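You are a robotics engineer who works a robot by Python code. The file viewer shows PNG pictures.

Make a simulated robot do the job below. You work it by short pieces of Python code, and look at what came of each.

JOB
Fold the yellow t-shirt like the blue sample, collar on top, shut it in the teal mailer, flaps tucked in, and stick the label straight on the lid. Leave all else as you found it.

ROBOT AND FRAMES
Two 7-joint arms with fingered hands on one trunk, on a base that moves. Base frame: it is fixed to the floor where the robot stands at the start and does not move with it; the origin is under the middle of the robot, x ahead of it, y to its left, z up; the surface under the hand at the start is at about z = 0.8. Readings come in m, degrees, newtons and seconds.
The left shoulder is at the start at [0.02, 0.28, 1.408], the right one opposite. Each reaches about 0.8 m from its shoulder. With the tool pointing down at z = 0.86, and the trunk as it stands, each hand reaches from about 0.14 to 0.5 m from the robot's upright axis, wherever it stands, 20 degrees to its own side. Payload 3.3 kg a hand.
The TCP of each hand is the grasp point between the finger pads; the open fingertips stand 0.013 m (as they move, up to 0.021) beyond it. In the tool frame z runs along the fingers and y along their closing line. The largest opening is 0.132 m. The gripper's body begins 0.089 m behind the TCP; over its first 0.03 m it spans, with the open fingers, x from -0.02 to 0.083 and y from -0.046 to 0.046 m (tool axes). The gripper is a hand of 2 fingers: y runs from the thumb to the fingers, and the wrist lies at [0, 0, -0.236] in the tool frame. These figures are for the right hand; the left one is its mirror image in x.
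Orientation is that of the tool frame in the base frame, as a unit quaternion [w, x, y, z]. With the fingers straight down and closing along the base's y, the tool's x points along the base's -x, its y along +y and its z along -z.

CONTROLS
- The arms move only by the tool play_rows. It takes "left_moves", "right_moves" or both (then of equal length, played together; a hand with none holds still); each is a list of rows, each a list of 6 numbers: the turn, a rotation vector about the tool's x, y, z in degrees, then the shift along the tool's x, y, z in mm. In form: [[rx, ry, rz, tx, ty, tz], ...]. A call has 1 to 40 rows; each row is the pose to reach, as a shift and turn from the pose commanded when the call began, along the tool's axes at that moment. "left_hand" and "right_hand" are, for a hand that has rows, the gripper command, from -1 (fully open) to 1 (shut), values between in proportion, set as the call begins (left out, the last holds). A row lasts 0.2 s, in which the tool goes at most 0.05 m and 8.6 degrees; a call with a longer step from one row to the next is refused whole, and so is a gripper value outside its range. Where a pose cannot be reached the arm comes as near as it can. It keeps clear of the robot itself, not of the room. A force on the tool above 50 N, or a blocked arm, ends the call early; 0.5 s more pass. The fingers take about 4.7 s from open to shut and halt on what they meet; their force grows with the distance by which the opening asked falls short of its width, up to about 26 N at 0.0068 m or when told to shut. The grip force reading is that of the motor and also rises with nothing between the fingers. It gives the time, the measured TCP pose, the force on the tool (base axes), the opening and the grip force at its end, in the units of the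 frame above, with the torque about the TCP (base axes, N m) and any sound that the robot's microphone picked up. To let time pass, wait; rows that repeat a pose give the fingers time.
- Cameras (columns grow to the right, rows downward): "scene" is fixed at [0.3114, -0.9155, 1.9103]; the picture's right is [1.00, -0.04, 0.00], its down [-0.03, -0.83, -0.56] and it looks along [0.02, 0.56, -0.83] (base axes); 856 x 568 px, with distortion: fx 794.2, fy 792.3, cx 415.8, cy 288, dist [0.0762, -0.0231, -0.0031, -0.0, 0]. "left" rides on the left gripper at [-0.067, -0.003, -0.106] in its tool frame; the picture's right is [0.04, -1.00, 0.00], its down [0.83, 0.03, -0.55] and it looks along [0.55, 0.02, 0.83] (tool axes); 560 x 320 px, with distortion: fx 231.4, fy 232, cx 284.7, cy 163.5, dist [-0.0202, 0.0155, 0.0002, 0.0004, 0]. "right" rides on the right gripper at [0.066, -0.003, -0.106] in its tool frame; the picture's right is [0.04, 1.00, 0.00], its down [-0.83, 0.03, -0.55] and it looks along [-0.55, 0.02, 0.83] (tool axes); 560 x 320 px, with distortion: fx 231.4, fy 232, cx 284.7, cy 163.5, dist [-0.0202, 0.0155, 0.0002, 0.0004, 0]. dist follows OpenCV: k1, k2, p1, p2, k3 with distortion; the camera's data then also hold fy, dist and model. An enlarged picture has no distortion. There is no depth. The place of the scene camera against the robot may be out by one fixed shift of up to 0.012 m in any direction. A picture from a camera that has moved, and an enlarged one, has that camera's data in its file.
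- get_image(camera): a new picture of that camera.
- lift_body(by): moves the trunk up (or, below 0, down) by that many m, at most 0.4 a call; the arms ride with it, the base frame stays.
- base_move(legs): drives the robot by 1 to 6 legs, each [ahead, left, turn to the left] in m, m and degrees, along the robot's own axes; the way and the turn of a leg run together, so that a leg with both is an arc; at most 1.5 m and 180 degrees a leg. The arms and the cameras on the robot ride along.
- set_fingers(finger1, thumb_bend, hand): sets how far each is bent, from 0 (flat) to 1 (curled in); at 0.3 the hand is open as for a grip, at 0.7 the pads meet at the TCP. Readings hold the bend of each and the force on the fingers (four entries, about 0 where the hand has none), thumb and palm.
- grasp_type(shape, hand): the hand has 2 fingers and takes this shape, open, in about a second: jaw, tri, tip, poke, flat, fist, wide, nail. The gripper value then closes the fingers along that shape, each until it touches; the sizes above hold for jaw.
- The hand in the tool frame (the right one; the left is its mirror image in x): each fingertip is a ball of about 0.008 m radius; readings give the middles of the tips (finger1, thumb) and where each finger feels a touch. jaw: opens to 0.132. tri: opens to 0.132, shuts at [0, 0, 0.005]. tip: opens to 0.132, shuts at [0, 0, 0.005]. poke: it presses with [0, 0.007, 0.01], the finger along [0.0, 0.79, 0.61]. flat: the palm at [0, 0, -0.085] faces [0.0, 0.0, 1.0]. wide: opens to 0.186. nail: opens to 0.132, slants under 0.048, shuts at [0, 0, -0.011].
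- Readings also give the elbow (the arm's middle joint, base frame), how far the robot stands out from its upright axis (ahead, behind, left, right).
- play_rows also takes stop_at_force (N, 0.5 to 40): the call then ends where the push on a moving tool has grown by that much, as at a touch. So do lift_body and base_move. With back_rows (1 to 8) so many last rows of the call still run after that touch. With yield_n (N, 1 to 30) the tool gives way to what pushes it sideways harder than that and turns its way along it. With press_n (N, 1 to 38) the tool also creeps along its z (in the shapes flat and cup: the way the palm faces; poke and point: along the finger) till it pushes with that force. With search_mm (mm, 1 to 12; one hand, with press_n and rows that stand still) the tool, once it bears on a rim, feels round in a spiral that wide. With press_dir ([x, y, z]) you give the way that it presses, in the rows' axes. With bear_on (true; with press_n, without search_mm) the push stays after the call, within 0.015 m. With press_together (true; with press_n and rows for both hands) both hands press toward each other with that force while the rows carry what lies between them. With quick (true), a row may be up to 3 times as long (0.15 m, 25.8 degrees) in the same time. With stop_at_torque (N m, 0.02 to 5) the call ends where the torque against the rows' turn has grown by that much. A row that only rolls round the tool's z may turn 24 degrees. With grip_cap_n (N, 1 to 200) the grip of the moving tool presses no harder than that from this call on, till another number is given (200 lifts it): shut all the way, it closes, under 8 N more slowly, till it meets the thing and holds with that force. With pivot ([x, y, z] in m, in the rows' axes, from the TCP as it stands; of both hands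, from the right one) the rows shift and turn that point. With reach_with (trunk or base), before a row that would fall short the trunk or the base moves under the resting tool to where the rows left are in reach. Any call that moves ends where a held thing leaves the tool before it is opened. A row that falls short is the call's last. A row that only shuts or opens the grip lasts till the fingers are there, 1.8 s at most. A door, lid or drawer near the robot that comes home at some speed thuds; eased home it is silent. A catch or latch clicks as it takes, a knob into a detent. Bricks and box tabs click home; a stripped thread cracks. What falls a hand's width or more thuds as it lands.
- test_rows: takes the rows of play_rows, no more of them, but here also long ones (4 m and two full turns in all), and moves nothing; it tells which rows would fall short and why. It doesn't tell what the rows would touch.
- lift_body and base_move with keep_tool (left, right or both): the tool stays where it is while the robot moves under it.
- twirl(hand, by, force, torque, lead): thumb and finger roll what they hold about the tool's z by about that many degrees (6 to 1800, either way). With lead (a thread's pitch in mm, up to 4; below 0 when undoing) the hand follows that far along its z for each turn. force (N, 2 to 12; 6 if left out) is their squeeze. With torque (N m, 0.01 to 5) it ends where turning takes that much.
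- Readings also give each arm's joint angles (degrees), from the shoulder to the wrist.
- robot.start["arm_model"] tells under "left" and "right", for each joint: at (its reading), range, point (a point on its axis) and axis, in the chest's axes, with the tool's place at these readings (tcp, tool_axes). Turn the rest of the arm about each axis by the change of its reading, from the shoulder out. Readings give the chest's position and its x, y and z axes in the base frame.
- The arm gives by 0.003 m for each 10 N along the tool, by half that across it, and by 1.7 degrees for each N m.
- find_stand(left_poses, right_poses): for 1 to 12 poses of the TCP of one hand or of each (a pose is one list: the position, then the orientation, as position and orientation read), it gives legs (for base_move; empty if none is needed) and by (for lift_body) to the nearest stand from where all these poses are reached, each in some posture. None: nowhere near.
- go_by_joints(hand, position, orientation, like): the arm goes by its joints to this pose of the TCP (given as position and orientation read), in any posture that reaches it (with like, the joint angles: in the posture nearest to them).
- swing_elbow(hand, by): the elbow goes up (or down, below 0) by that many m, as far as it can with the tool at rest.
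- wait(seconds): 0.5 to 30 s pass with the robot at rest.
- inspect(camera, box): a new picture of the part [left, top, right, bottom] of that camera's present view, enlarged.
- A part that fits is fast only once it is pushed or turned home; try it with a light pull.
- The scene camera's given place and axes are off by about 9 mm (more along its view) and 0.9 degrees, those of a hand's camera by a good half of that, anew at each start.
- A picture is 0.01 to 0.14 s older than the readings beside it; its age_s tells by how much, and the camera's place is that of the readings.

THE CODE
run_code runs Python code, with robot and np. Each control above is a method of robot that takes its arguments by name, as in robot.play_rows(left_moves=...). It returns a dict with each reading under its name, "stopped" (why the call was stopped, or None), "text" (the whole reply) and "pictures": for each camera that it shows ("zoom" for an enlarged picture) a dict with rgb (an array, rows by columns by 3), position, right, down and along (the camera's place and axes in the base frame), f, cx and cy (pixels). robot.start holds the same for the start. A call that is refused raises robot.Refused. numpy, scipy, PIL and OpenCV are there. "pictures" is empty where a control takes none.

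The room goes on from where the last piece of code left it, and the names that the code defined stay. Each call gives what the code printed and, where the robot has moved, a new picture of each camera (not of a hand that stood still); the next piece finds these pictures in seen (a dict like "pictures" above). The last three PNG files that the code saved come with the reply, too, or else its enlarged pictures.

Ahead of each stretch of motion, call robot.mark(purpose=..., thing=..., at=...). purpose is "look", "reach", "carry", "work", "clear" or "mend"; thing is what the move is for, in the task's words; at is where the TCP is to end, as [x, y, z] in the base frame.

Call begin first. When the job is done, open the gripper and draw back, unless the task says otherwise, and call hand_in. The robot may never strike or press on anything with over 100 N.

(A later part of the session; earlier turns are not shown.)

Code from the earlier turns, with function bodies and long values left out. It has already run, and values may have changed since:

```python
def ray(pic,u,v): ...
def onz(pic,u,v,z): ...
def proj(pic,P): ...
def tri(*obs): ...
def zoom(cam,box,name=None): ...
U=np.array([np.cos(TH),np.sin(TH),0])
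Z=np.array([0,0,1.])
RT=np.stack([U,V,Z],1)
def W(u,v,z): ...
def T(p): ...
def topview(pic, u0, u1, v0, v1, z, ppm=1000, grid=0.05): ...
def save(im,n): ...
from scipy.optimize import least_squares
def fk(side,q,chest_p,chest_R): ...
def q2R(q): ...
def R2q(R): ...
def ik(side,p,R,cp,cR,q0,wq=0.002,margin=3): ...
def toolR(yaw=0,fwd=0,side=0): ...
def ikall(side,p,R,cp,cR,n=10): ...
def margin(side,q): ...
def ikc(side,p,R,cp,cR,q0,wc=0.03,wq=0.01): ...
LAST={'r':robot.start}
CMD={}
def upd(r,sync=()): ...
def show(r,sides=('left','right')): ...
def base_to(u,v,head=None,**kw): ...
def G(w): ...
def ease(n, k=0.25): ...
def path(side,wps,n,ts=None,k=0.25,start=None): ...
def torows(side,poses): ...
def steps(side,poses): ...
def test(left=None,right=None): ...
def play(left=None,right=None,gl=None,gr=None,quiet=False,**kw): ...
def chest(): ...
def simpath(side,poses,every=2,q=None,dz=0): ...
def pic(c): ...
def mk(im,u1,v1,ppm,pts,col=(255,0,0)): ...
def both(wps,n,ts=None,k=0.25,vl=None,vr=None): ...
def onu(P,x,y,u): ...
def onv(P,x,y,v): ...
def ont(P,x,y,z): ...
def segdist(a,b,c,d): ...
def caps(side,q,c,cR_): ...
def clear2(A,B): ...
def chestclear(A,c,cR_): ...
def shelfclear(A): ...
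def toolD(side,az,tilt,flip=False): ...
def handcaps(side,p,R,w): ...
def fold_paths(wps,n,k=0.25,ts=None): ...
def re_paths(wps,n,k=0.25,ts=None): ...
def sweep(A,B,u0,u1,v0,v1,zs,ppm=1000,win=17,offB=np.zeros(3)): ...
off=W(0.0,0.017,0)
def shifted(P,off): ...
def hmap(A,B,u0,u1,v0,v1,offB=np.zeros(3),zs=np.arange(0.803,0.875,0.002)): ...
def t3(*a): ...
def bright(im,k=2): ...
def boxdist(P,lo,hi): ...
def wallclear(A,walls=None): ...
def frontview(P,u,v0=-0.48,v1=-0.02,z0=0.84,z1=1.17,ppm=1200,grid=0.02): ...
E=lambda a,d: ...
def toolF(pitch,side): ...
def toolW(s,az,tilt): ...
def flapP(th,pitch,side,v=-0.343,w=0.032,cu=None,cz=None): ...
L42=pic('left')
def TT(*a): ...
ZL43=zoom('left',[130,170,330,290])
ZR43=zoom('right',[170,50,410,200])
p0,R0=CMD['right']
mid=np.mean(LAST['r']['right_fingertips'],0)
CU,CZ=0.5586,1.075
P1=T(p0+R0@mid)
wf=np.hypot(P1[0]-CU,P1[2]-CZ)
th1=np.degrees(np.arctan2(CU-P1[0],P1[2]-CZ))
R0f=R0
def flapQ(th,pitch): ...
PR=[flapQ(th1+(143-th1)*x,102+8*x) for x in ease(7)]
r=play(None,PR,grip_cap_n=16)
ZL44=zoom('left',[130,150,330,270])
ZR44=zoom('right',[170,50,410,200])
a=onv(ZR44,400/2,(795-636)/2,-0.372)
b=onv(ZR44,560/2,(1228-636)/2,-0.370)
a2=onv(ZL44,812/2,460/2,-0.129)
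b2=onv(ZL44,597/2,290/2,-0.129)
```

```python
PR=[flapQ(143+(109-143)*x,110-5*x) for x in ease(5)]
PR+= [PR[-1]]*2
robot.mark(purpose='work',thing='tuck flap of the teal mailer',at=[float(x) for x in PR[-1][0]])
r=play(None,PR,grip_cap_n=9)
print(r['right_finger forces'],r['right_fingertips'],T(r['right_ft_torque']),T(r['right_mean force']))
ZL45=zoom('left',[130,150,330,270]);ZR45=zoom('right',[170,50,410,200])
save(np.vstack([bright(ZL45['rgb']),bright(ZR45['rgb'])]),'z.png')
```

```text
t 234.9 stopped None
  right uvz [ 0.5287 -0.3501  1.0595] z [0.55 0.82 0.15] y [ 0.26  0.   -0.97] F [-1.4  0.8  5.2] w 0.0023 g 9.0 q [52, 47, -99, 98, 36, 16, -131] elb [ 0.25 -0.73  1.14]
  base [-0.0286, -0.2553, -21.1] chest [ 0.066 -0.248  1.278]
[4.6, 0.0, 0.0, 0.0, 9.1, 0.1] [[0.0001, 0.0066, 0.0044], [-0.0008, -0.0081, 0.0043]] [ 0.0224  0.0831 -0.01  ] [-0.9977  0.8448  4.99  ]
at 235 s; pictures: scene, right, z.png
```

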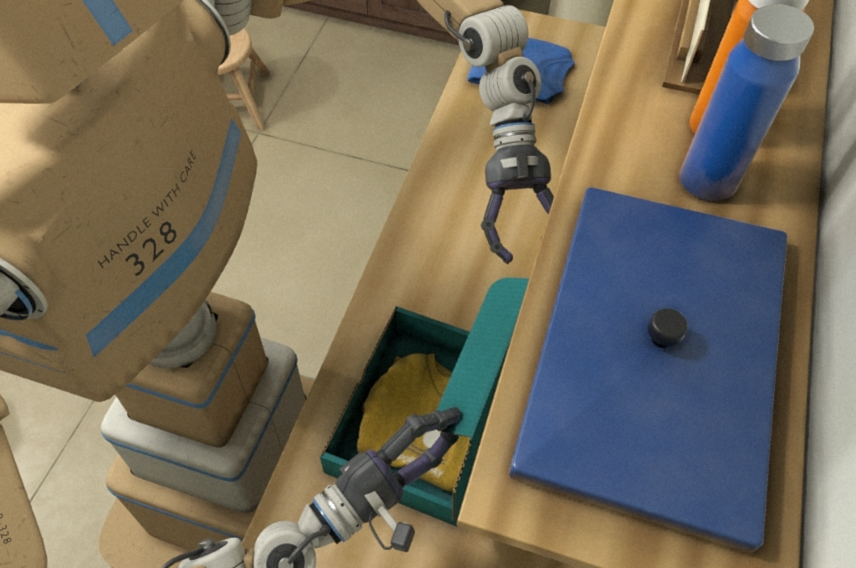

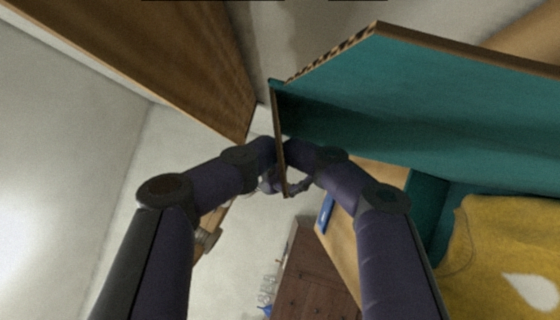

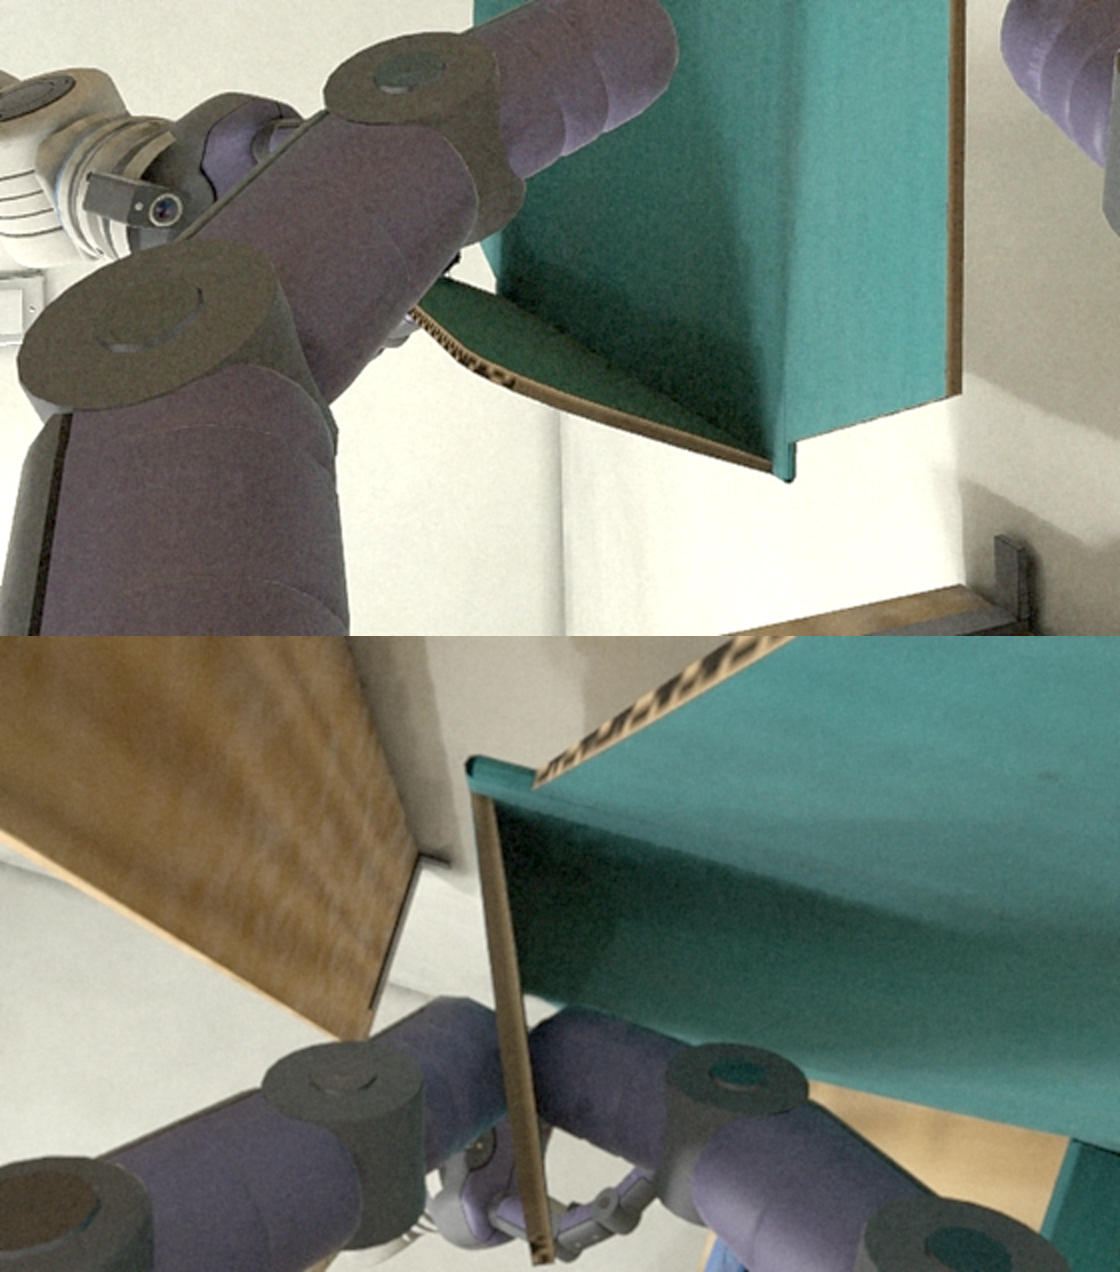

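```python
BOX=dict(hu=0.579,hv=-0.255,yaw=-4.0,hz=0.866)
LL=0.209;HW=0.121;FL=0.055
def BR(): return RT@E('z',BOX['yaw'])
def Bp(x,y,z): return W(BOX['hu'],BOX['hv'],0)+BR()@np.array([x,y,z])   # x: away from robot, from hinge
def Bi(p): return BR().T@(np.array(p)-W(BOX['hu'],BOX['hv'],0))
def lidax(phi):
    f=np.radians(phi);return np.array([-np.sin(f),0,np.cos(f)]),np.array([-np.cos(f),0,-np.sin(f)])  # s, inner normal
def wingP(side,phi,th,s,w):
    k=1 if side=='left' else -1;es,n=lidax(phi);t=np.radians(th)
    return Bp(*(np.array([0,k*HW,BOX['hz']])+s*es+w*(np.sin(t)*n+np.cos(t)*np.array([0,k,0]))))
def flapPt(phi,tf,y,w,off_=0):
    es,n=lidax(phi);t=np.radians(tf);d=np.cos(t)*es+np.sin(t)*n;o=np.sin(t)*es-np.cos(t)*n
    return Bp(*(np.array([0,y,BOX['hz']])+LL*es+w*d+off_*o))
def lidPt(phi,s,y,off_=0):
    es,n=lidax(phi);return Bp(*(np.array([0,y,BOX['hz']])+s*es-off_*n))
wprof=lambda s:np.interp(s,[0.004,0.02,0.04,0.06,0.08,0.1,0.184,0.202],[0,0.02,0.032,0.04,0.047,0.051,0.051,0])
def boxpts(phi,tl,tr,tf):
    D={}
    D['lid']=np.array([lidPt(phi,s,y) for s in np.arange(0,LL+.001,0.005) for y in np.linspace(-HW,HW,49)])
    D['flap']=np.array([flapPt(phi,tf,y,w) for w in np.linspace(0,FL,12) for y in np.linspace(-HW,HW,49)])
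    for sd,t in(('left',tl),('right',tr)):
        D['w'+sd[0]]=np.array([wingP(sd,phi,t,s,w) for s in np.arange(0.004,0.203,0.004) for w in np.linspace(0,wprof(s),12)])
    zs=np.arange(0.8,0.8665,0.006)
    D['walls']=np.array([Bp(x,y,z) for x in np.arange(-0.216,0.002,0.005) for y in(-0.135,-0.125,0.125,0.135) for z in zs]+[Bp(x,y,z) for x in(-0.215,0) for y in np.arange(-0.135,0.136,0.005) for z in zs])
    return D
from scipy.spatial import cKDTree
def boxclear(H,D,skip=()):
    out={}
    for n,P in D.items():
        tr=cKDTree(P);b=(9,'')
        for k,a in H.items():
            if (k,n) in skip: continue
            Q=a[0]+(a[1]-a[0])*np.linspace(0,1,12)[:,None];b=min(b,(round(float(tr.query(Q)[0].min()-a[2]-0.0012),3),k))
        out[n]=b
    return out
def toolB(s,az,tilt): 
    return BR()@RT.T@toolW(s,az,tilt)
def wingpose(side,phi,th,az,tilt,s=0.15,w=0.034):
    R=toolB(side,az,tilt);return wingP(side,phi,th,s,w)-0.0045*R[:,2],R
for tilt,s_,azf in((85,0.15,62),(70,0.14,62),(60,0.125,60),(60,0.125,50),(70,0.14,50)):
    print(tilt,s_,azf)
    for phi in(3,30,45,57,62):
        p,R=wingpose('right',phi,93,azf,tilt,s_)
        o=boxclear(handcaps('right',p,R,0.004),boxpts(phi,93,93,82),skip=[('f1','wr'),('t1','wr')])
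        print('   ',phi,T(p).round(3),o)
```

```text
85 0.15 62
    3 [ 0.525 -0.373  1.014] {'lid': (0.019, 't1'), 'flap': (0.052, 'f2'), 'wl': (0.204, 'f3'), 'wr': (0.009, 'f2'), 'walls': (0.078, 'cam')}
    30 [ 0.462 -0.368  0.979] {'lid': (0.02, 't1'), 'flap': (0.032, 'f2'), 'wl': (0.202, 'f3'), 'wr': (0.007, 'f2'), 'walls': (0.048, 'cam')}
    45 [ 0.437 -0.367  0.948] {'lid': (0.021, 't1'), 'flap': (0.015, 'f3'), 'wl': (0.201, 'f3'), 'wr': (0.006, 'f2'), 'walls': (0.031, 'cam')}
    57 [ 0.423 -0.366  0.92 ] {'lid': (0.022, 't1'), 'flap': (0.001, 'f3'), 'wl': (0.2, 'f3'), 'wr': (0.006, 'f2'), 'walls': (0.033, 'cam')}
    62 [ 0.419 -0.365  0.907] {'lid': (0.022, 't1'), 'flap': (-0.005, 'f3'), 'wl': (0.2, 'f3'), 'wr': (0.006, 'f2'), 'walls': (0.03, 'f3')}
70 0.14 62
    3 [ 0.526 -0.373  1.006] {'lid': (0.019, 't1'), 'flap': (0.056, 'f2'), 'wl': (0.202, 'f3'), 'wr': (0.009, 'f2'), 'walls': (0.101, 'cam')}
    30 [ 0.468 -0.369  0.972] {'lid': (0.02, 't1'), 'flap': (0.024, 'f3'), 'wl': (0.199, 'f3'), 'wr': (0.007, 'f2'), 'walls': (0.071, 'cam')}
    45 [ 0.444 -0.367  0.943] {'lid': (0.021, 't1'), 'flap': (0.004, 'f3'), 'wl': (0.198, 'f3'), 'wr': (0.006, 'f2'), 'walls': (0.051, 'cam')}
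    57 [ 0.431 -0.366  0.915] {'lid': (0.022, 't1'), 'flap': (-0.012, 'f3'), 'wl': (0.198, 'f3'), 'wr': (0.007, 'f2'), 'walls': (0.037, 't1')}
    62 [ 0.428 -0.366  0.903] {'lid': (0.022, 't1'), 'flap': (-0.012, 'f3'), 'wl': (0.198, 'f3'), 'wr': (0.007, 'f2'), 'walls': (0.026, 't1')}
60 0.125 60
    3 [ 0.527 -0.373  0.991] {'lid': (0.019, 't1'), 'flap': (0.057, 'palm'), 'wl': (0.202, 'f3'), 'wr': (0.008, 'f2'), 'walls': (0.111, 'cam')}
    30 [ 0.476 -0.369  0.96 ] {'lid': (0.02, 't1'), 'flap': (0.018, 'f3'), 'wl': (0.199, 'f3'), 'wr': (0.006, 'f2'), 'walls': (0.081, 't1')}
    45 [ 0.455 -0.368  0.933] {'lid': (0.021, 't1'), 'flap': (-0.005, 'f3'), 'wl': (0.198, 'f3'), 'wr': (0.005, 'f3'), 'walls': (0.054, 't1')}
    57 [ 0.444 -0.367  0.908] {'lid': (0.022, 't1'), 'flap': (-0.011, 'f3'), 'wl': (0.198, 'f3'), 'wr': (0.004, 'f3'), 'walls': (0.029, 't1')}
    62 [ 0.441 -0.367  0.897] {'lid': (0.022, 'f3'), 'flap': (-0.012, 'f3'), 'wl': (0.198, 'f3'), 'wr': (0.003, 'f3'), 'walls': (0.018, 't1')}
60 0.125 50
    3 [ 0.527 -0.373  0.991] {'lid': (0.018, 't1'), 'flap': (0.059, 'f3'), 'wl': (0.212, 'f2'), 'wr': (0.006, 'f2'), 'walls': (0.113, 'f1')}
    30 [ 0.476 -0.37   0.96 ] {'lid': (0.019, 't1'), 'flap': (0.021, 'f3'), 'wl': (0.21, 'f3'), 'wr': (0.002, 'f2'), 'walls': (0.081, 't1')}
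    45 [ 0.455 -0.368  0.933] {'lid': (0.02, 't1'), 'flap': (0.003, 'f3'), 'wl': (0.209, 'f3'), 'wr': (0.001, 'f2'), 'walls': (0.054, 't1')}
    57 [ 0.445 -0.368  0.908] {'lid': (0.021, 't1'), 'flap': (-0.003, 'f3'), 'wl': (0.209, 'f3'), 'wr': (-0.0, 'f3'), 'walls': (0.029, 't1')}
    62 [ 0.442 -0.367  0.897] {'lid': (0.021, 't1'), 'flap': (-0.004, 'f3'), 'wl': (0.209, 'f3'), 'wr': (-0.002, 'f3'), 'walls': (0.018, 't1')}
70 0.14 50
    3 [ 0.526 -0.374  1.006] {'lid': (0.018, 't1'), 'flap': (0.057, 'f2'), 'wl': (0.213, 'f2'), 'wr': (0.006, 'f2'), 'walls': (0.112, 'cam')}
    30 [ 0.468 -0.369  0.972] {'lid': (0.019, 't1'), 'flap': (0.025, 'f3'), 'wl': (0.212, 'f2'), 'wr': (0.002, 'f2'), 'walls': (0.085, 'cam')}
    45 [ 0.445 -0.368  0.943] {'lid': (0.02, 't1'), 'flap': (0.005, 'f3'), 'wl': (0.212, 'f2'), 'wr': (0.0, 'f2'), 'walls': (0.065, 'cam')}
    57 [ 0.432 -0.367  0.915] {'lid': (0.021, 't1'), 'flap': (-0.01, 'f3'), 'wl': (0.212, 'f2'), 'wr': (-0.0, 'f2'), 'walls': (0.037, 't1')}
    62 [ 0.428 -0.367  0.903] {'lid': (0.021, 't1'), 'flap': (-0.012, 'f3'), 'wl': (0.212, 'f2'), 'wr': (-0.0, 'f2'), 'walls': (0.025, 't1')}
at 235 s; pictures: none, as the robot has not moved
```

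```python
D60=boxpts(60,93,93,82)
for s_ in(0.12,0.135,0.15,0.165):
  for tilt in(80,90,98):
    for azf in(55,65,75):
        p,R=wingpose('right',60,93,azf,tilt,s_)
        H=handcaps('right',p,R,0.004)
        o=boxclear(H,D60,skip=[('f1','wr'),('t1','wr')])
        tb=min((round(min(a[0][2],a[1][2])-a[2]-0.8,3),k) for k,a in H.items())
        print(s_,tilt,azf,'flap',o['flap'],'wr',o['wr'],'walls',o['walls'],'table',tb)
```

```text
0.12 80 55 flap (0.008, 'f3') wr (-0.001, 'f3') walls (0.02, 't1') table (np.float64(0.03), 'cam')
0.12 80 65 flap (0.002, 'f3') wr (0.004, 'f3') walls (0.019, 'cam') table (np.float64(0.03), 'cam')
0.12 80 75 flap (-0.001, 'palm') wr (0.011, 'f3') walls (0.008, 'cam') table (np.float64(0.03), 'cam')
0.12 90 55 flap (0.019, 'f3') wr (0.002, 'f2') walls (0.016, 'f3') table (np.float64(0.009), 'cam')
0.12 90 65 flap (0.017, 'f3') wr (0.007, 'f2') walls (0.012, 'palm') table (np.float64(0.009), 'cam')
0.12 90 75 flap (0.013, 'palm') wr (0.012, 'f2') walls (0.002, 'cam') table (np.float64(0.009), 'cam')
0.12 98 55 flap (0.028, 'f3') wr (0.002, 'f2') walls (0.005, 'f3') table (np.float64(-0.007), 'cam')
0.12 98 65 flap (0.028, 'f3') wr (0.007, 'f2') walls (0.0, 'palm') table (np.float64(-0.007), 'cam')
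0.12 98 75 flap (0.025, 'palm') wr (0.012, 'f2') walls (-0.007, 'cam') table (np.float64(-0.007), 'cam')
0.135 80 55 flap (-0.003, 'f3') wr (0.002, 'f2') walls (0.028, 't1') table (np.float64(0.037), 'cam')
0.135 80 65 flap (-0.004, 'f3') wr (0.008, 'f2') walls (0.027, 'cam') table (np.float64(0.037), 'cam')
0.135 80 75 flap (-0.004, 'f3') wr (0.012, 'f2') walls (0.02, 'cam') table (np.float64(0.037), 'cam')
0.135 90 55 flap (0.009, 'f3') wr (0.002, 'f2') walls (0.024, 'f3') table (np.float64(0.016), 'cam')
0.135 90 65 flap (0.009, 'f3') wr (0.007, 'f2') walls (0.02, 'cam') table (np.float64(0.016), 'cam')
0.135 90 75 flap (0.009, 'f3') wr (0.012, 'f2') walls (0.012, 'cam') table (np.float64(0.016), 'cam')
0.135 98 55 flap (0.018, 'f3') wr (0.002, 'f2') walls (0.013, 'f3') table (np.float64(0.001), 'cam')
0.135 98 65 flap (0.018, 'f3') wr (0.007, 'f2') walls (0.011, 'cam') table (np.float64(0.001), 'cam')
0.135 98 75 flap (0.019, 'f3') wr (0.012, 'f2') walls (0.002, 'cam') table (np.float64(0.001), 'cam')
0.15 80 55 flap (-0.007, 'f3') wr (0.003, 'f2') walls (0.035, 't1') table (np.float64(0.045), 'cam')
0.15 80 65 flap (-0.008, 'f3') wr (0.008, 'f2') walls (0.035, 't1') table (np.float64(0.045), 'cam')
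0.15 80 75 flap (-0.009, 'f3') wr (0.012, 'f2') walls (0.034, 'cam') table (np.float64(0.045), 'cam')
0.15 90 55 flap (0.001, 'f3') wr (0.002, 'f2') walls (0.031, 'f3') table (np.float64(0.024), 'cam')
0.15 90 65 flap (0.001, 'f3') wr (0.007, 'f2') walls (0.028, 'cam') table (np.float64(0.024), 'cam')
0.15 90 75 flap (0.002, 'f3') wr (0.012, 'f2') walls (0.025, 'cam') table (np.float64(0.024), 'cam')
0.15 98 55 flap (0.008, 'f3') wr (0.002, 'f2') walls (0.023, 'f3') table (np.float64(0.008), 'cam')
0.15 98 65 flap (0.008, 'f3') wr (0.007, 'f2') walls (0.018, 'cam') table (np.float64(0.008), 'cam')
0.15 98 75 flap (0.009, 'f3') wr (0.012, 'f2') walls (0.014, 'cam') table (np.float64(0.008), 'cam')
0.165 80 55 flap (-0.009, 'f2') wr (0.005, 'f2') walls (0.043, 't1') table (np.float64(0.052), 'cam')
0.165 80 65 flap (-0.009, 'f2') wr (0.008, 'f2') walls (0.043, 't1') table (np.float64(0.052), 'cam')
0.165 80 75 flap (-0.011, 'f2') wr (0.012, 'f2') walls (0.043, 't1') table (np.float64(0.052), 'cam')
0.165 90 55 flap (-0.004, 'f2') wr (0.004, 'f2') walls (0.041, 'f2') table (np.float64(0.031), 'cam')
0.165 90 65 flap (-0.004, 'f2') wr (0.008, 'f2') walls (0.039, 'cam') table (np.float64(0.031), 'cam')
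0.165 90 75 flap (-0.005, 'f3') wr (0.012, 'f2') walls (0.037, 'cam') table (np.float64(0.031), 'cam')
0.165 98 55 flap (0.001, 'f2') wr (0.003, 'f2') walls (0.033, 'cam') table (np.float64(0.016), 'cam')
0.165 98 65 flap (0.001, 'f2') wr (0.008, 'f2') walls (0.028, 'cam') table (np.float64(0.016), 'cam')
0.165 98 75 flap (0.001, 'f3') wr (0.012, 'f2') walls (0.026, 'cam') table (np.float64(0.016), 'cam')
at 235 s; pictures: none, as the robot has not moved
```

```python
upd(LAST['r'],('right',));p0,R0=CMD['right']
preR=(wingP('right',0,0,0.155,0.085)-0.008*U,toolB('right',28,58))
p1=p0+W(-0.002,0,0.014)
PR=path('right',[(p1,R0)],4,k=0)
PR+=path('right',[(p1+W(-0.012,-0.05,0.002),toolF(92,56)),(W(0.525,-0.455,1.05),toolF(50,58)),preR],14,start=(p1,R0),k=0.2)
test(None,PR)
D=boxpts(0,0,0,82)
for i,(p,R) in enumerate(PR):
    o=boxclear(handcaps('right',p,R,min(0.036,0.003+0.0056*(i+1))),D);print(i,T(p).round(3),o['flap'],o['wr'],o['lid'])
q=simpath('right',PR,4)
```

```text
R steps (np.float64(0.0277), np.float64(9.5))
every row is in reach
right fingertips at the last pose, as now bent (base frame): [[0.359, -0.619, 1.016], [0.368, -0.631, 1.016]]
0 [ 0.528 -0.35   1.063] (-0.009, 't1') (0.031, 'f2') (0.028, 'f1')
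1 [ 0.528 -0.35   1.066] (-0.008, 't1') (0.031, 'f2') (0.028, 'f1')
2 [ 0.527 -0.35   1.07 ] (-0.004, 't1') (0.031, 'f2') (0.028, 'f1')
3 [ 0.527 -0.35   1.074] (0.002, 't1') (0.031, 'f2') (0.028, 'f1')
4 [ 0.523 -0.364  1.074] (0.006, 't1') (0.033, 'f1') (0.031, 'f1')
5 [ 0.515 -0.391  1.075] (0.014, 't1') (0.039, 'f1') (0.041, 'f1')
6 [ 0.516 -0.412  1.075] (0.03, 't1') (0.041, 'f1') (0.052, 'f1')
7 [ 0.519 -0.428  1.07 ] (0.043, 't1') (0.041, 'f1') (0.059, 't1')
8 [ 0.521 -0.441  1.063] (0.054, 't1') (0.039, 't1') (0.063, 't1')
9 [ 0.524 -0.45   1.055] (0.062, 't1') (0.032, 't1') (0.067, 't1')
10 [ 0.525 -0.456  1.049] (0.069, 't1') (0.028, 't1') (0.07, 't1')
11 [ 0.528 -0.459  1.044] (0.075, 't1') (0.027, 't1') (0.075, 't1')
12 [ 0.532 -0.462  1.039] (0.081, 't1') (0.028, 't1') (0.078, 't1')
13 [ 0.537 -0.463  1.034] (0.087, 't1') (0.03, 't1') (0.081, 't1')
14 [ 0.542 -0.464  1.03 ] (0.088, 'f1') (0.033, 't1') (0.079, 'f1')
15 [ 0.549 -0.463  1.025] (0.086, 'f1') (0.034, 'f1') (0.073, 'f1')
16 [ 0.554 -0.461  1.022] (0.082, 'f2') (0.027, 'f1') (0.068, 'f1')
17 [ 0.557 -0.46   1.021] (0.079, 'f2') (0.024, 'f1') (0.065, 'f1')
   3 [ 0.527 -0.35   1.074] [  53   49  -98  100   35   15 -131] err 0.000 0.0 elb [ 0.25 -0.73  1.15] j5 [ 0.34 -0.59  1.04]
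   7 [ 0.519 -0.428  1.07 ] [  64   66  -98  108   14   16 -101] err 0.000 0.0 elb [ 0.21 -0.78  1.21] j5 [ 0.34 -0.67  1.12]
   11 [ 0.528 -0.459  1.044] [ 73  67 -95 102  -9  22 -66] err 0.000 0.0 elb [ 0.21 -0.78  1.24] j5 [ 0.38 -0.69  1.16]
   15 [ 0.549 -0.463  1.025] [ 75  63 -92 100 -19  14 -29] err 0.000 0.0 elb [ 0.23 -0.77  1.24] j5 [ 0.4  -0.68  1.18]
   17 [ 0.557 -0.46   1.021] [ 75  61 -91  98 -23  13 -20] err 0.000 0.0 elb [ 0.24 -0.77  1.24] j5 [ 0.41 -0.67  1.19]
at 235 s; pictures: scene
```

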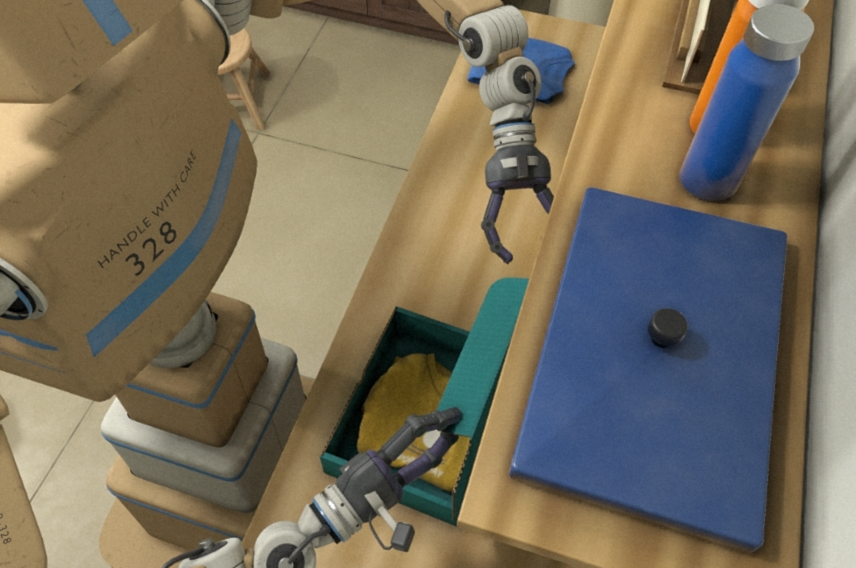

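```python
robot.mark(purpose='clear',thing='tuck flap of the teal mailer',at=[float(x) for x in p1])
r=play(None,path('right',[(p1+0.002*Z,R0)],5,k=0),gr=G(0.036))
ZR46=zoom('right',[170,50,410,200]);ZL46=zoom('left',[130,170,330,290])
print(r['right_finger forces'])
if not r['stopped'] and max(r['right_finger forces'])<0.8:
    PR=path('right',[(p1+W(-0.012,-0.05,0.003),toolF(92,56)),(W(0.525,-0.455,1.05),toolF(50,58)),preR],16,k=0.2)
    preL=(wingP('left',0,0,0.155,0.085)-0.008*U,toolB('left',28,58))
    PL=[CMD['left']]*6+path('left',[preL],10)
    robot.mark(purpose='reach',thing='side wings of the teal mailer',at=[float(x) for x in preR[0]])
    r=play(PL,PR)
    L47=pic('left');R47=pic('right')
    save(np.vstack([bright(L47['rgb']),bright(R47['rgb'])]),'hands.png')
save(np.vstack([bright(ZL46['rgb']),bright(ZR46['rgb'])]),'z.png')
```

```text
t 236.3 stopped None
  right uvz [ 0.527  -0.3504  1.0732] z [0.55 0.82 0.14] y [ 0.25 -0.   -0.97] F [-0.5 -0.4  0.2] w 0.0355 g 0.1 q [54, 49, -98, 101, 35, 14, -131] elb [ 0.24 -0.73  1.15]
  base [-0.0286, -0.2553, -21.1] chest [ 0.067 -0.248  1.278]
[0.0, 0.0, 0.0, 0.0, 0.1, 0.1]
t 240.1 stopped None
  left uvz [ 0.5848 -0.0481  1.0203] z [ 0.35 -0.77 -0.53] y [-0.91 -0.41  0.  ] F [-0.1 -0.1  0.5] w 0.0351 g 0.0 q [76, 54, -87, 85, -30, 24, -27] elb [0.27 0.25 1.23]
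  right uvz [ 0.5563 -0.4614  1.0183] z [ 0.45  0.72 -0.53] y [-0.85  0.53  0.  ] F [-0.4  0.1  0.4] w 0.0351 g 0.1 q [75, 61, -90, 100, -24, 12, -20] elb [ 0.24 -0.77  1.23]
  base [-0.0286, -0.2553, -21.1] chest [ 0.067 -0.249  1.278]
at 240 s; pictures: scene, right, left, hands.png, z.png
```

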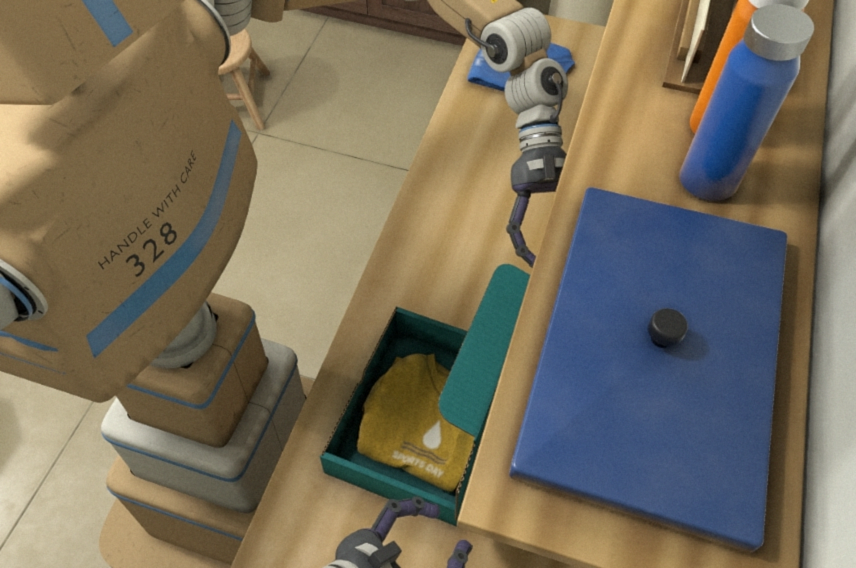

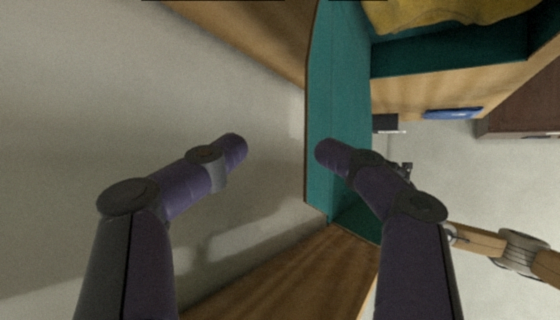

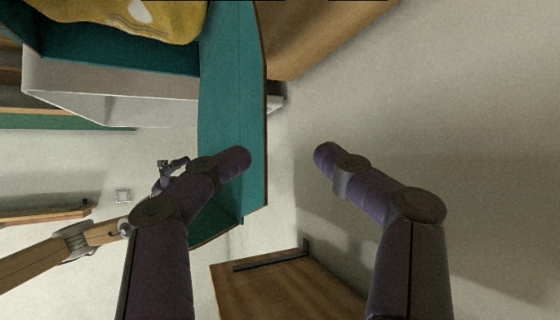

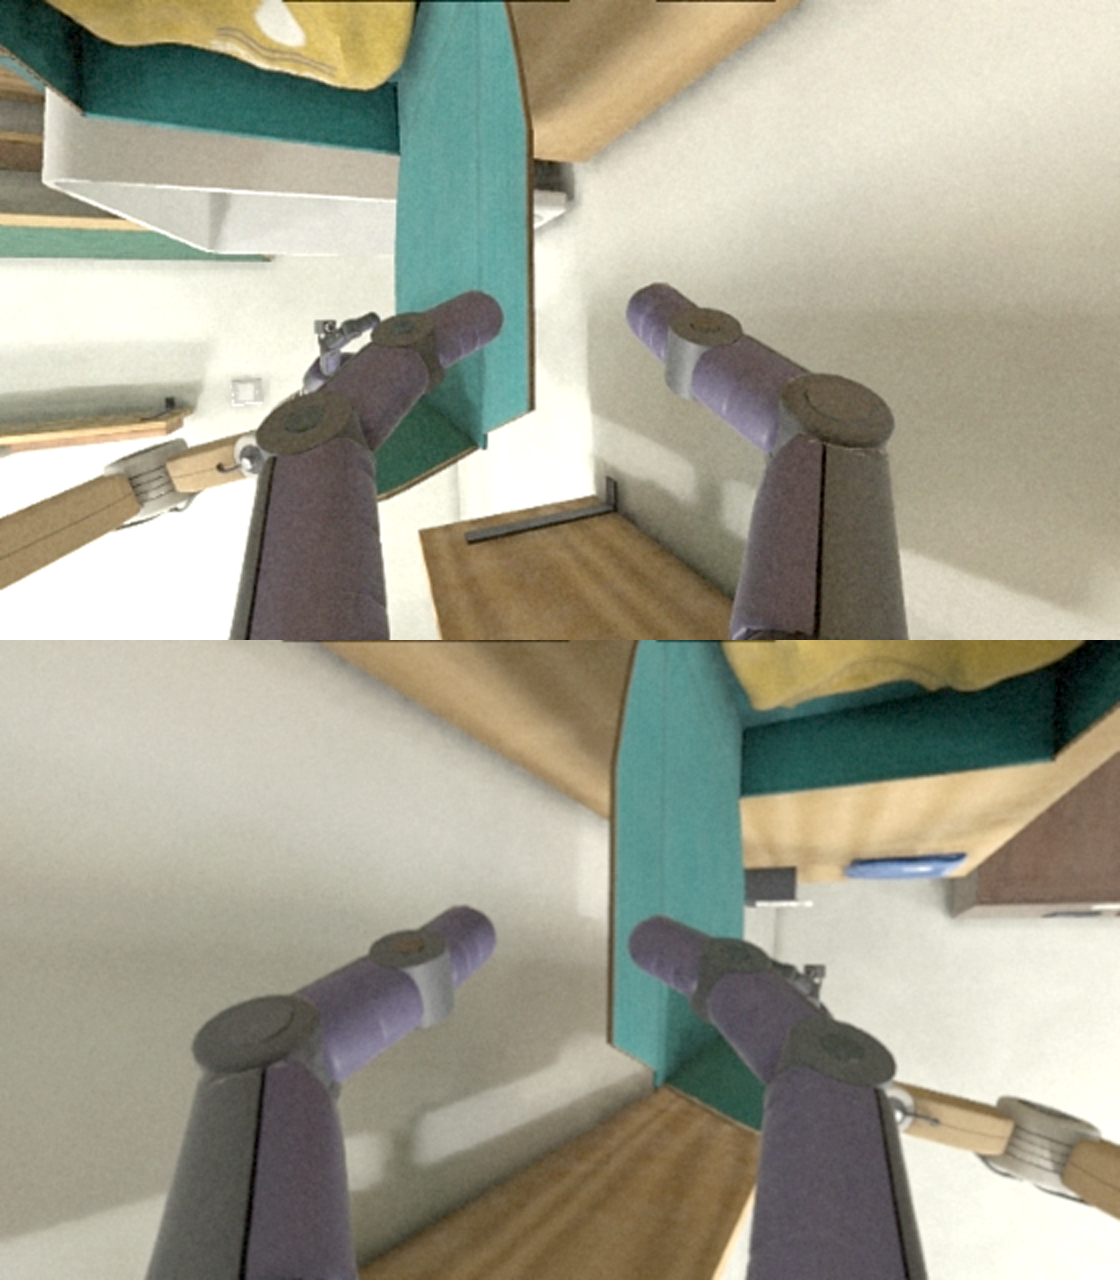

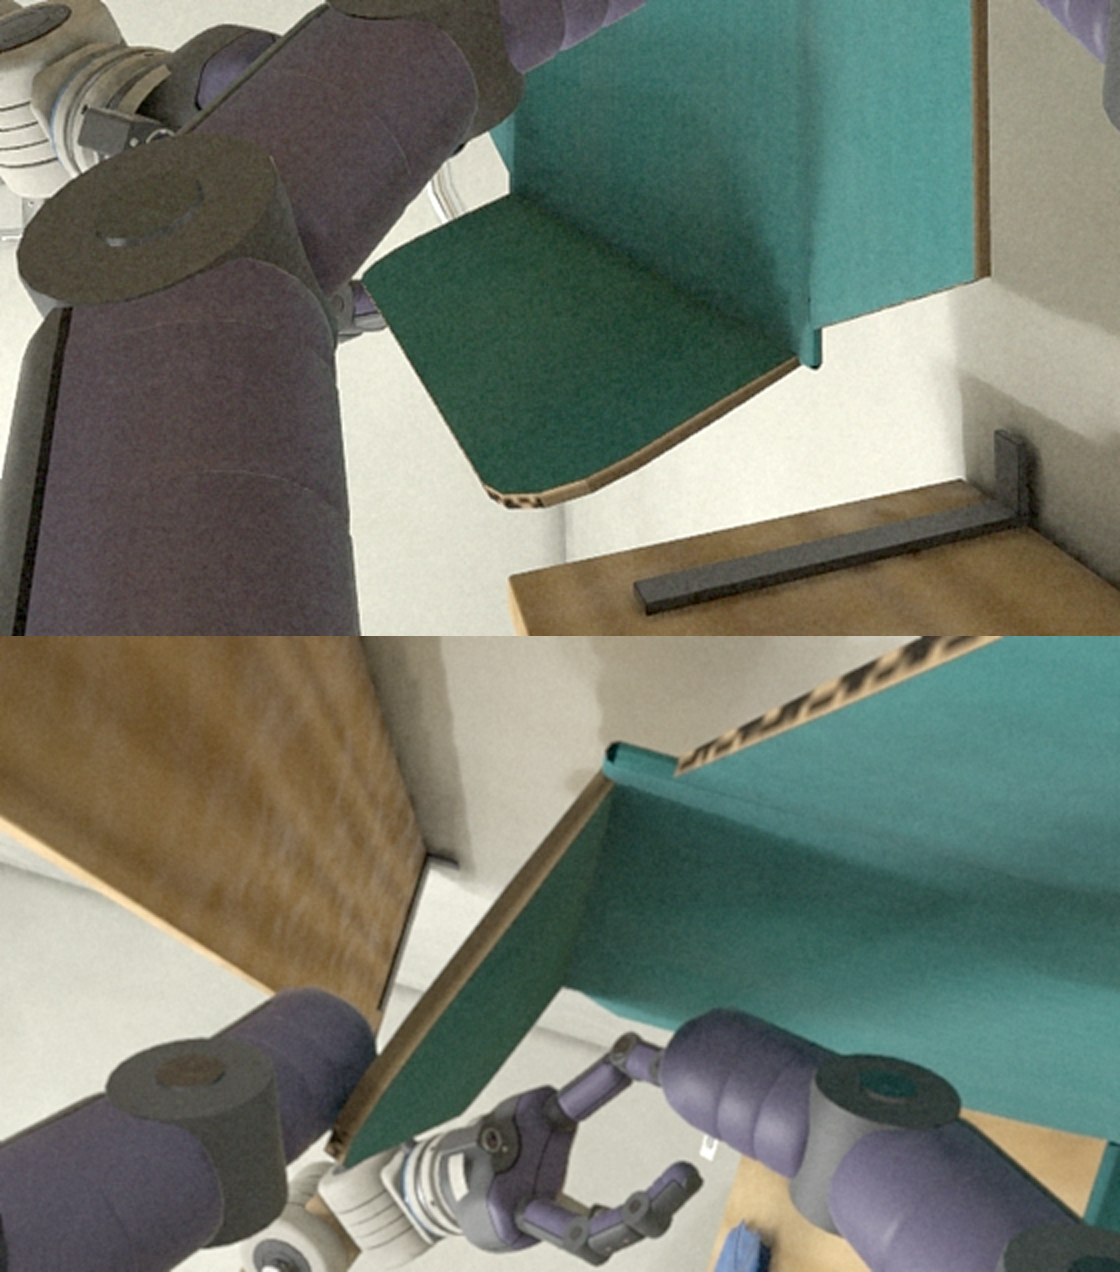

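```python
a=onv(ZR46,612/2,(770-636)/2,-0.372);b=onv(ZR46,345/2,(1128-636)/2,-0.370);print(a,b,np.degrees(np.arctan2(a[0]-b[0],b[2]-a[2])))
a2=onv(ZL46,808/2,357/2,-0.129);b2=onv(ZL46,590/2,486/2,-0.129);print(a2,b2,np.degrees(np.arctan2(a2[0]-b2[0],b2[2]-a2[2])))
ZL47=zoom('left',[170,150,330,260]);ZR47=zoom('right',[250,150,410,260])
ZL47b=zoom('left',[0,0,280,110]);ZR47b=zoom('right',[280,0,560,110])
save(np.vstack([bright(ZL47['rgb']),bright(ZR47['rgb'])]),'z.png')
save(np.vstack([bright(ZL47b['rgb']),bright(ZR47b['rgb'])]),'z2.png')
zs4=zoom('scene',[290,230,560,560]); save(bright(zs4['rgb'],1),'zs.png')
print(ZL47b['rgb'].shape)
```

```text
[ 0.5619 -0.372   1.0758] [ 0.5173 -0.37    1.0924] 69.66747601180182
[ 0.5752 -0.129   1.0734] [ 0.5366 -0.129   1.0885] 68.57061395319089
(318, 560, 3)
at 240 s; pictures: z.png, z2.png, zs.png
```

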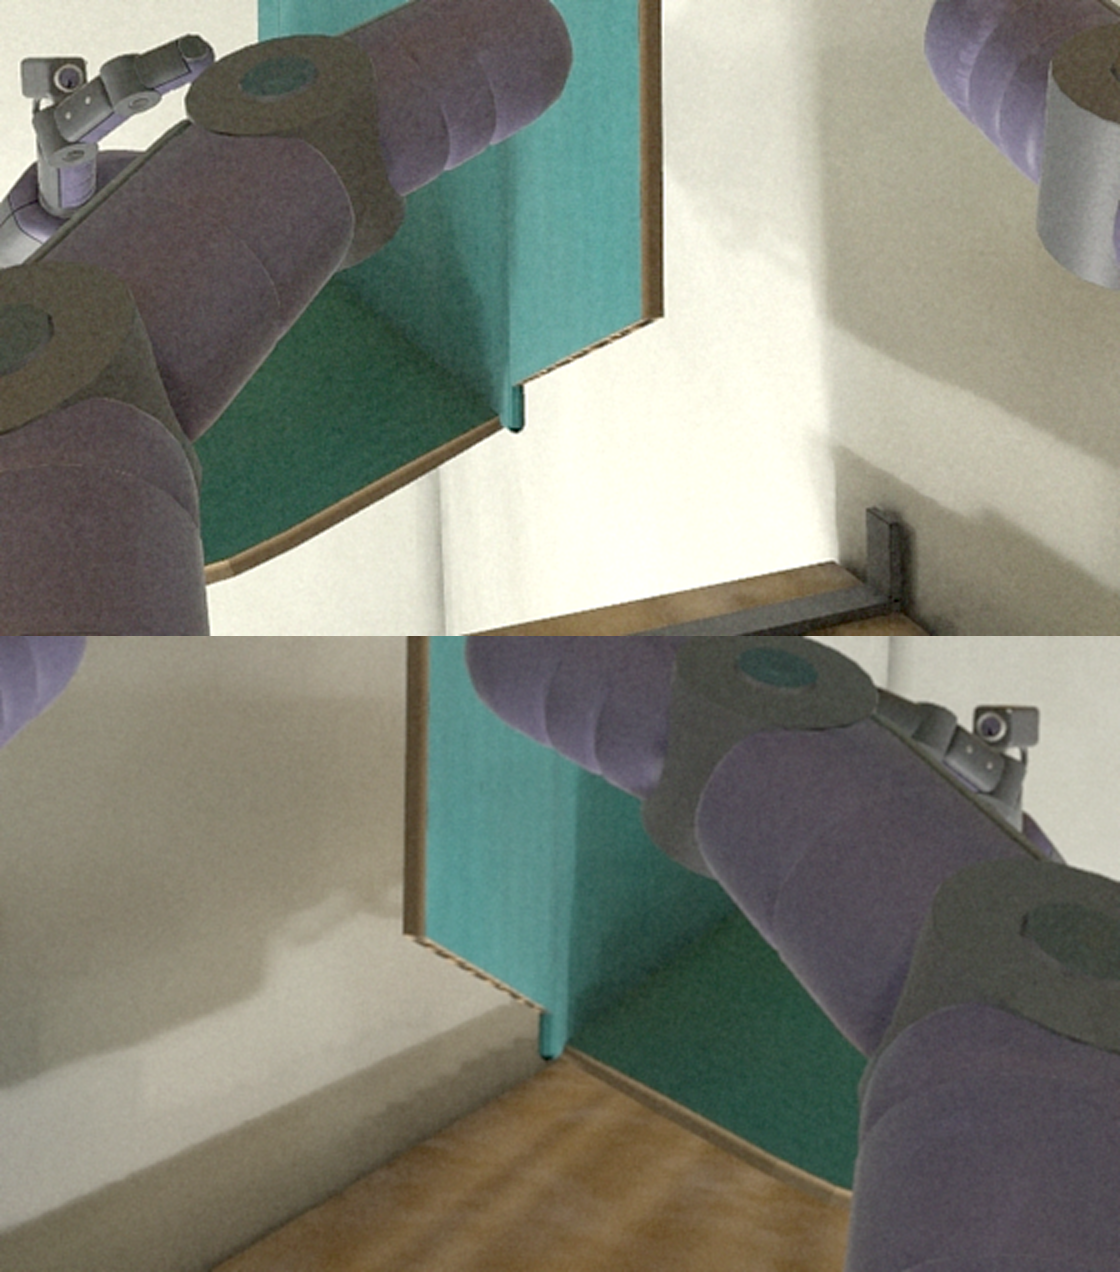

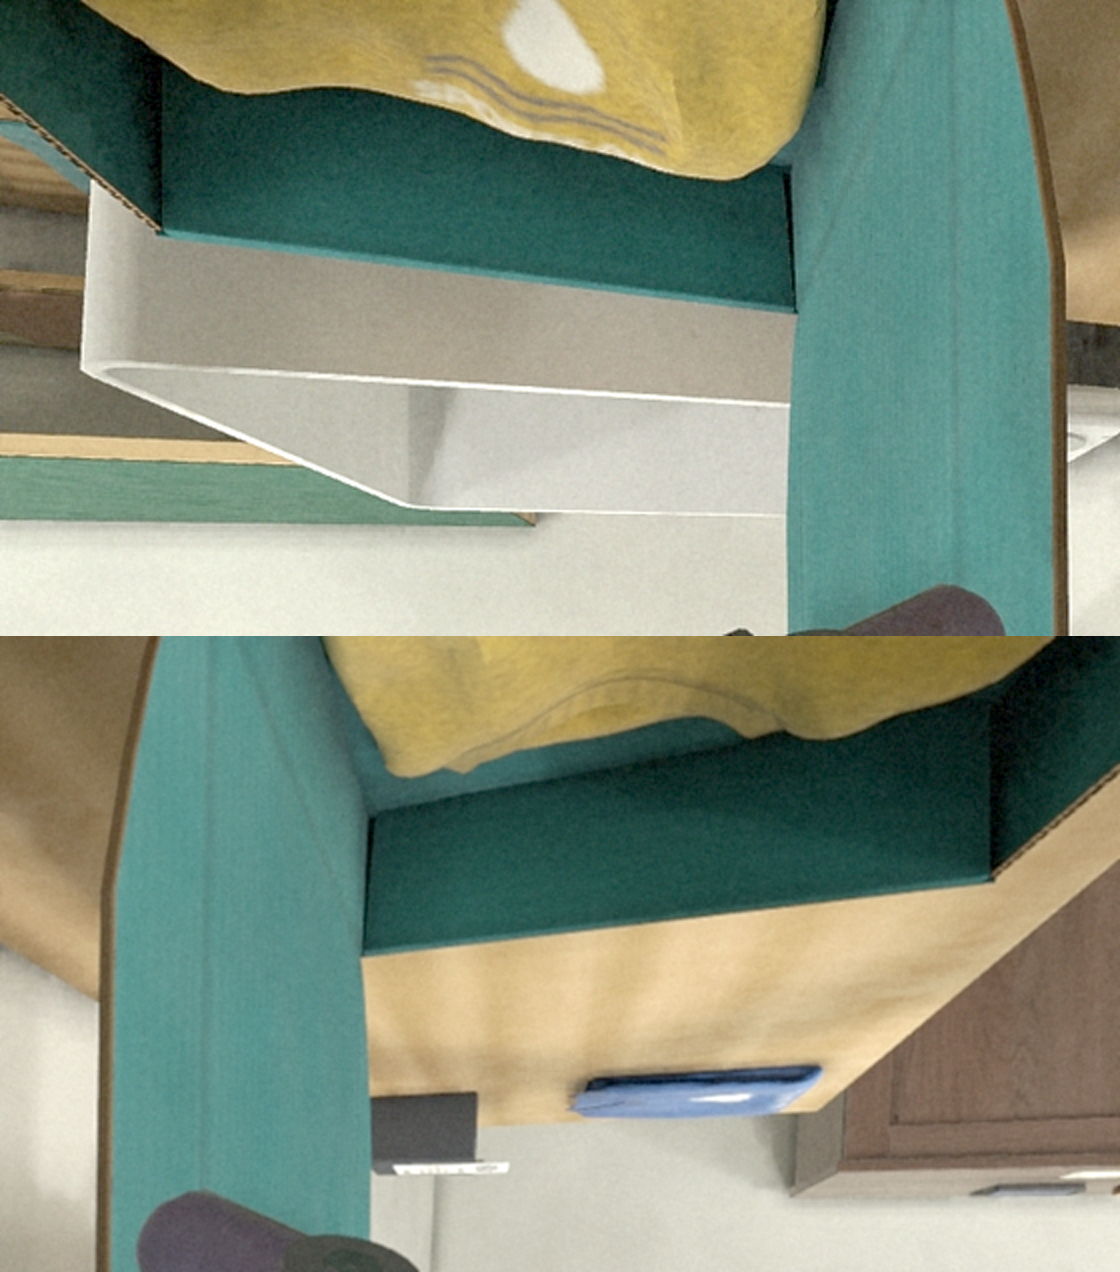

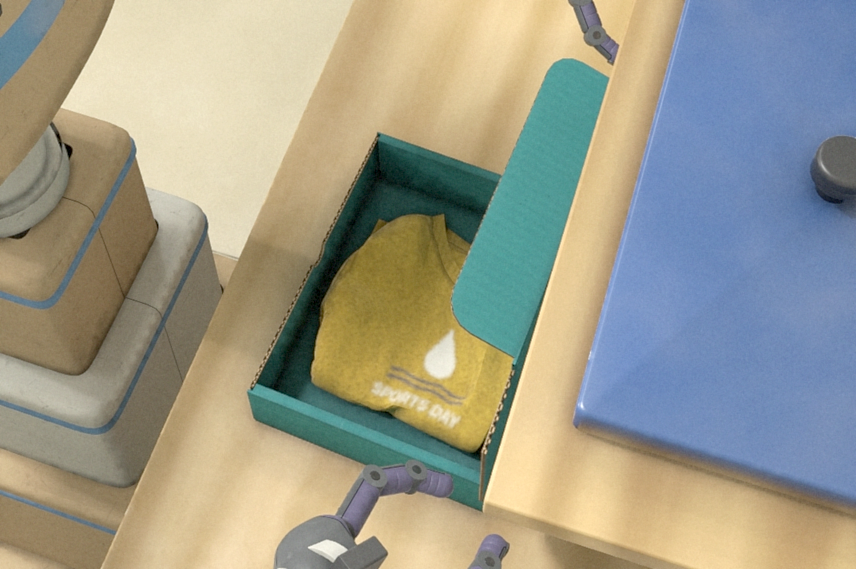

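```python
print('L corner',TT((ZL47,653/2,317/2),(ZL46,983/2,278/2)));print('L crease',TT((ZL47,515/2,428/2),(ZL46,813/2,364/2)))
print('R crease',TT((ZR47,548/2,419/2),(ZR46,612/2,(757-636)/2)));print('R root',TT((ZR47,541/2,374/2),(ZR46,678/2,(768-636)/2)))
print('R corner',TT((ZR47,414/2,299/2),(shifted(zs4,off),483,455)))
print('FR',TT((ZL47b,162/2,232/2),(shifted(zs4,off),251,389)),'FL',TT((ZR47b,993/2,244/2),(shifted(zs4,off),378,134)))
obs=[(ZL47,653,317,lambda P:wingP('left',P[3],0,P[5],P[6]),1),(ZL46,983,278,lambda P:wingP('left',P[3],0,P[5],P[6]),1),
(ZR47,414,299,lambda P:wingP('right',P[3],0,P[5],P[6]),1),
(ZL47,515,428,lambda P:lidPt(P[3],P[4],P[7]),1),(ZL46,813,364,lambda P:lidPt(P[3],P[4],P[7]),1),
(ZR47,548,419,lambda P:lidPt(P[3],P[4],-P[7]),1),(ZR46,612,757-636,lambda P:lidPt(P[3],P[4],-P[7]),1),
(ZL47b,162,232,lambda P:Bp(-0.213,-0.13,0.866),0.4),(ZR47b,993,244,lambda P:Bp(-0.213,0.13,0.866),0.4),
(ZL47b,795,312,lambda P:Bp(-0.001,-0.13,0.866),0.4),(ZR47b,363,319,lambda P:Bp(-0.001,0.13,0.866),0.4),(L42,565,43,lambda P:Bp(0.002,0.135,0.866),0.6)]
def res(P):
    global HW
    BOX.update(hu=P[0],hv=P[1],yaw=P[2]);HW=P[7];out=[]
    for pc,x,y,f,wt in obs:
        o,d=ray(pc,x/2,y/2);q=f(P)-o;out+=list(wt*(q-d*(q@d)))
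    return np.r_[out,(P[6]-0.051)*0.2,(P[7]-0.121)*0.2]
sol=least_squares(res,[0.579,-0.255,-4,2,0.209,0.184,0.051,0.121],x_scale=[.01,.01,1,1,.01,.01,.01,.01]);print(sol.x);print((res(sol.x)[:-2].reshape(-1,3)@RT*1000).round(1))
```

```text
L corner (array([ 0.5834, -0.0806,  1.0507]), [0.0, 0.0])
L crease (array([ 0.5788, -0.136 ,  1.0772]), [0.0002, 0.0002])
R crease (array([ 0.5656, -0.3655,  1.0763]), [0.0003, 0.0003])
R root (array([ 0.5663, -0.3669,  1.0689]), [0.0, 0.0])
R corner (array([ 0.5599, -0.4255,  1.0479]), [0.001, 0.001])
FR (array([ 0.356 , -0.3675,  0.8703]), [0.0, 0.0]) FL (array([ 0.3712, -0.1034,  0.8658]), [0.0016, 0.0016])
[ 0.5746 -0.2537 -3.6884  1.1497  0.2098  0.1832  0.0552  0.1203]
[[-0.4 -0.3 -1. ]
 [ 0.2 -0.2 -0.9]
 [-0.1 -0.3  1.9]
 [-0.1 -0.3 -0.8]
 [ 0.3 -0.  -0.4]
 [-0.  -0.5  1.7]
 [-0.   0.  -0.4]
 [-0.3  0.6 -1.2]
 [-0.3 -0.3 -0.7]
 [ 0.6  0.6 -1.7]
 [ 0.2 -0.2 -0.5]
 [ 0.1  2.3 -3.1]]
at 240 s; pictures: none, as the robot has not moved
```

```python
LL=0.21;HW=0.120
wprof=lambda s:np.interp(s,[0.004,0.02,0.04,0.06,0.08,0.1,0.183,0.203],[0,0.022,0.035,0.044,0.051,0.055,0.055,0])
upd(LAST['r'],('left','right'))
SW,WW=0.155,0.040
gL=wingpose('left',1.5,1,28,58,SW,WW);gR=wingpose('right',1.5,1,28,58,SW,WW)
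print(T(gL[0]),T(gR[0]))
D=boxpts(1.15,0,0,67)
for sd,g in(('left',gL),('right',gR)):
    print([boxclear(handcaps(sd,p,R,0.03),D)['w'+sd[0]][0] for p,R in path(sd,[g],5)])
robot.mark(purpose='reach',thing='side wings of the teal mailer',at=[float(x) for x in gR[0]])
r=play(path('left',[gL],5),path('right',[gR],5),gl=G(0.026),gr=G(0.026))
r=play([CMD['left']]*2,[CMD['right']]*2,gl=1,gr=1,grip_cap_n=10)
for sd in('left','right'): print(r[sd+'_finger forces'],r[sd+'_fingertips'])
ZL48=zoom('left',[180,90,380,260]);ZR48=zoom('right',[180,90,380,260])
save(np.vstack([bright(ZL48['rgb']),bright(ZR48['rgb'])]),'z.png')
```

```text
[ 0.5785 -0.0903  1.0233] [ 0.5575 -0.4163  1.0233]
[0.011, 0.009, 0.01, 0.009, 0.009]
[0.014, 0.011, 0.011, 0.009, 0.009]
t 241.5 stopped None
  left uvz [ 0.5783 -0.0906  1.0235] z [ 0.35 -0.78 -0.53] y [-0.91 -0.4  -0.  ] F [ 0.1 -0.1  0.1] w 0.0257 g 0.0 q [75, 51, -86, 90, -30, 17, -24] elb [0.29 0.24 1.23]
  right uvz [ 0.5568 -0.4164  1.0237] z [ 0.44  0.73 -0.53] y [-0.85  0.52  0.01] F [-0.3 -0.1  0.4] w 0.0257 g 0.1 q [77, 56, -92, 102, -23, 6, -16] elb [ 0.26 -0.76  1.23]
  base [-0.0286, -0.2553, -21.1] chest [ 0.067 -0.249  1.277]
t 243.3 stopped None
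  left uvz [ 0.5783 -0.0908  1.0234] z [ 0.34 -0.78 -0.53] y [-0.92 -0.4  -0.  ] F [ 0.2 -1.1  0.2] w 0.002 g 9.9 q [75, 51, -86, 90, -30, 17, -24] elb [0.29 0.24 1.23]
  right uvz [ 0.5569 -0.4163  1.0234] z [ 0.44  0.73 -0.53] y [-0.85  0.52  0.01] F [-0.7  1.   0.3] w 0.002 g 10.4 q [77, 56, -92, 102, -23, 6, -16] elb [ 0.26 -0.76  1.23]
  base [-0.0286, -0.2553, -21.1] chest [ 0.067 -0.249  1.277]
[8.3, 0.0, 0.0, 0.0, 8.2, 0.0] [[-0.0002, 0.0064, 0.0045], [0.0007, -0.0083, 0.0042]]
[8.1, 0.0, 0.0, 0.1, 7.8, 0.0] [[-0.0002, 0.0085, 0.0052], [-0.0004, -0.0075, 0.0042]]
at 243 s; pictures: scene, right, left, z.png
```

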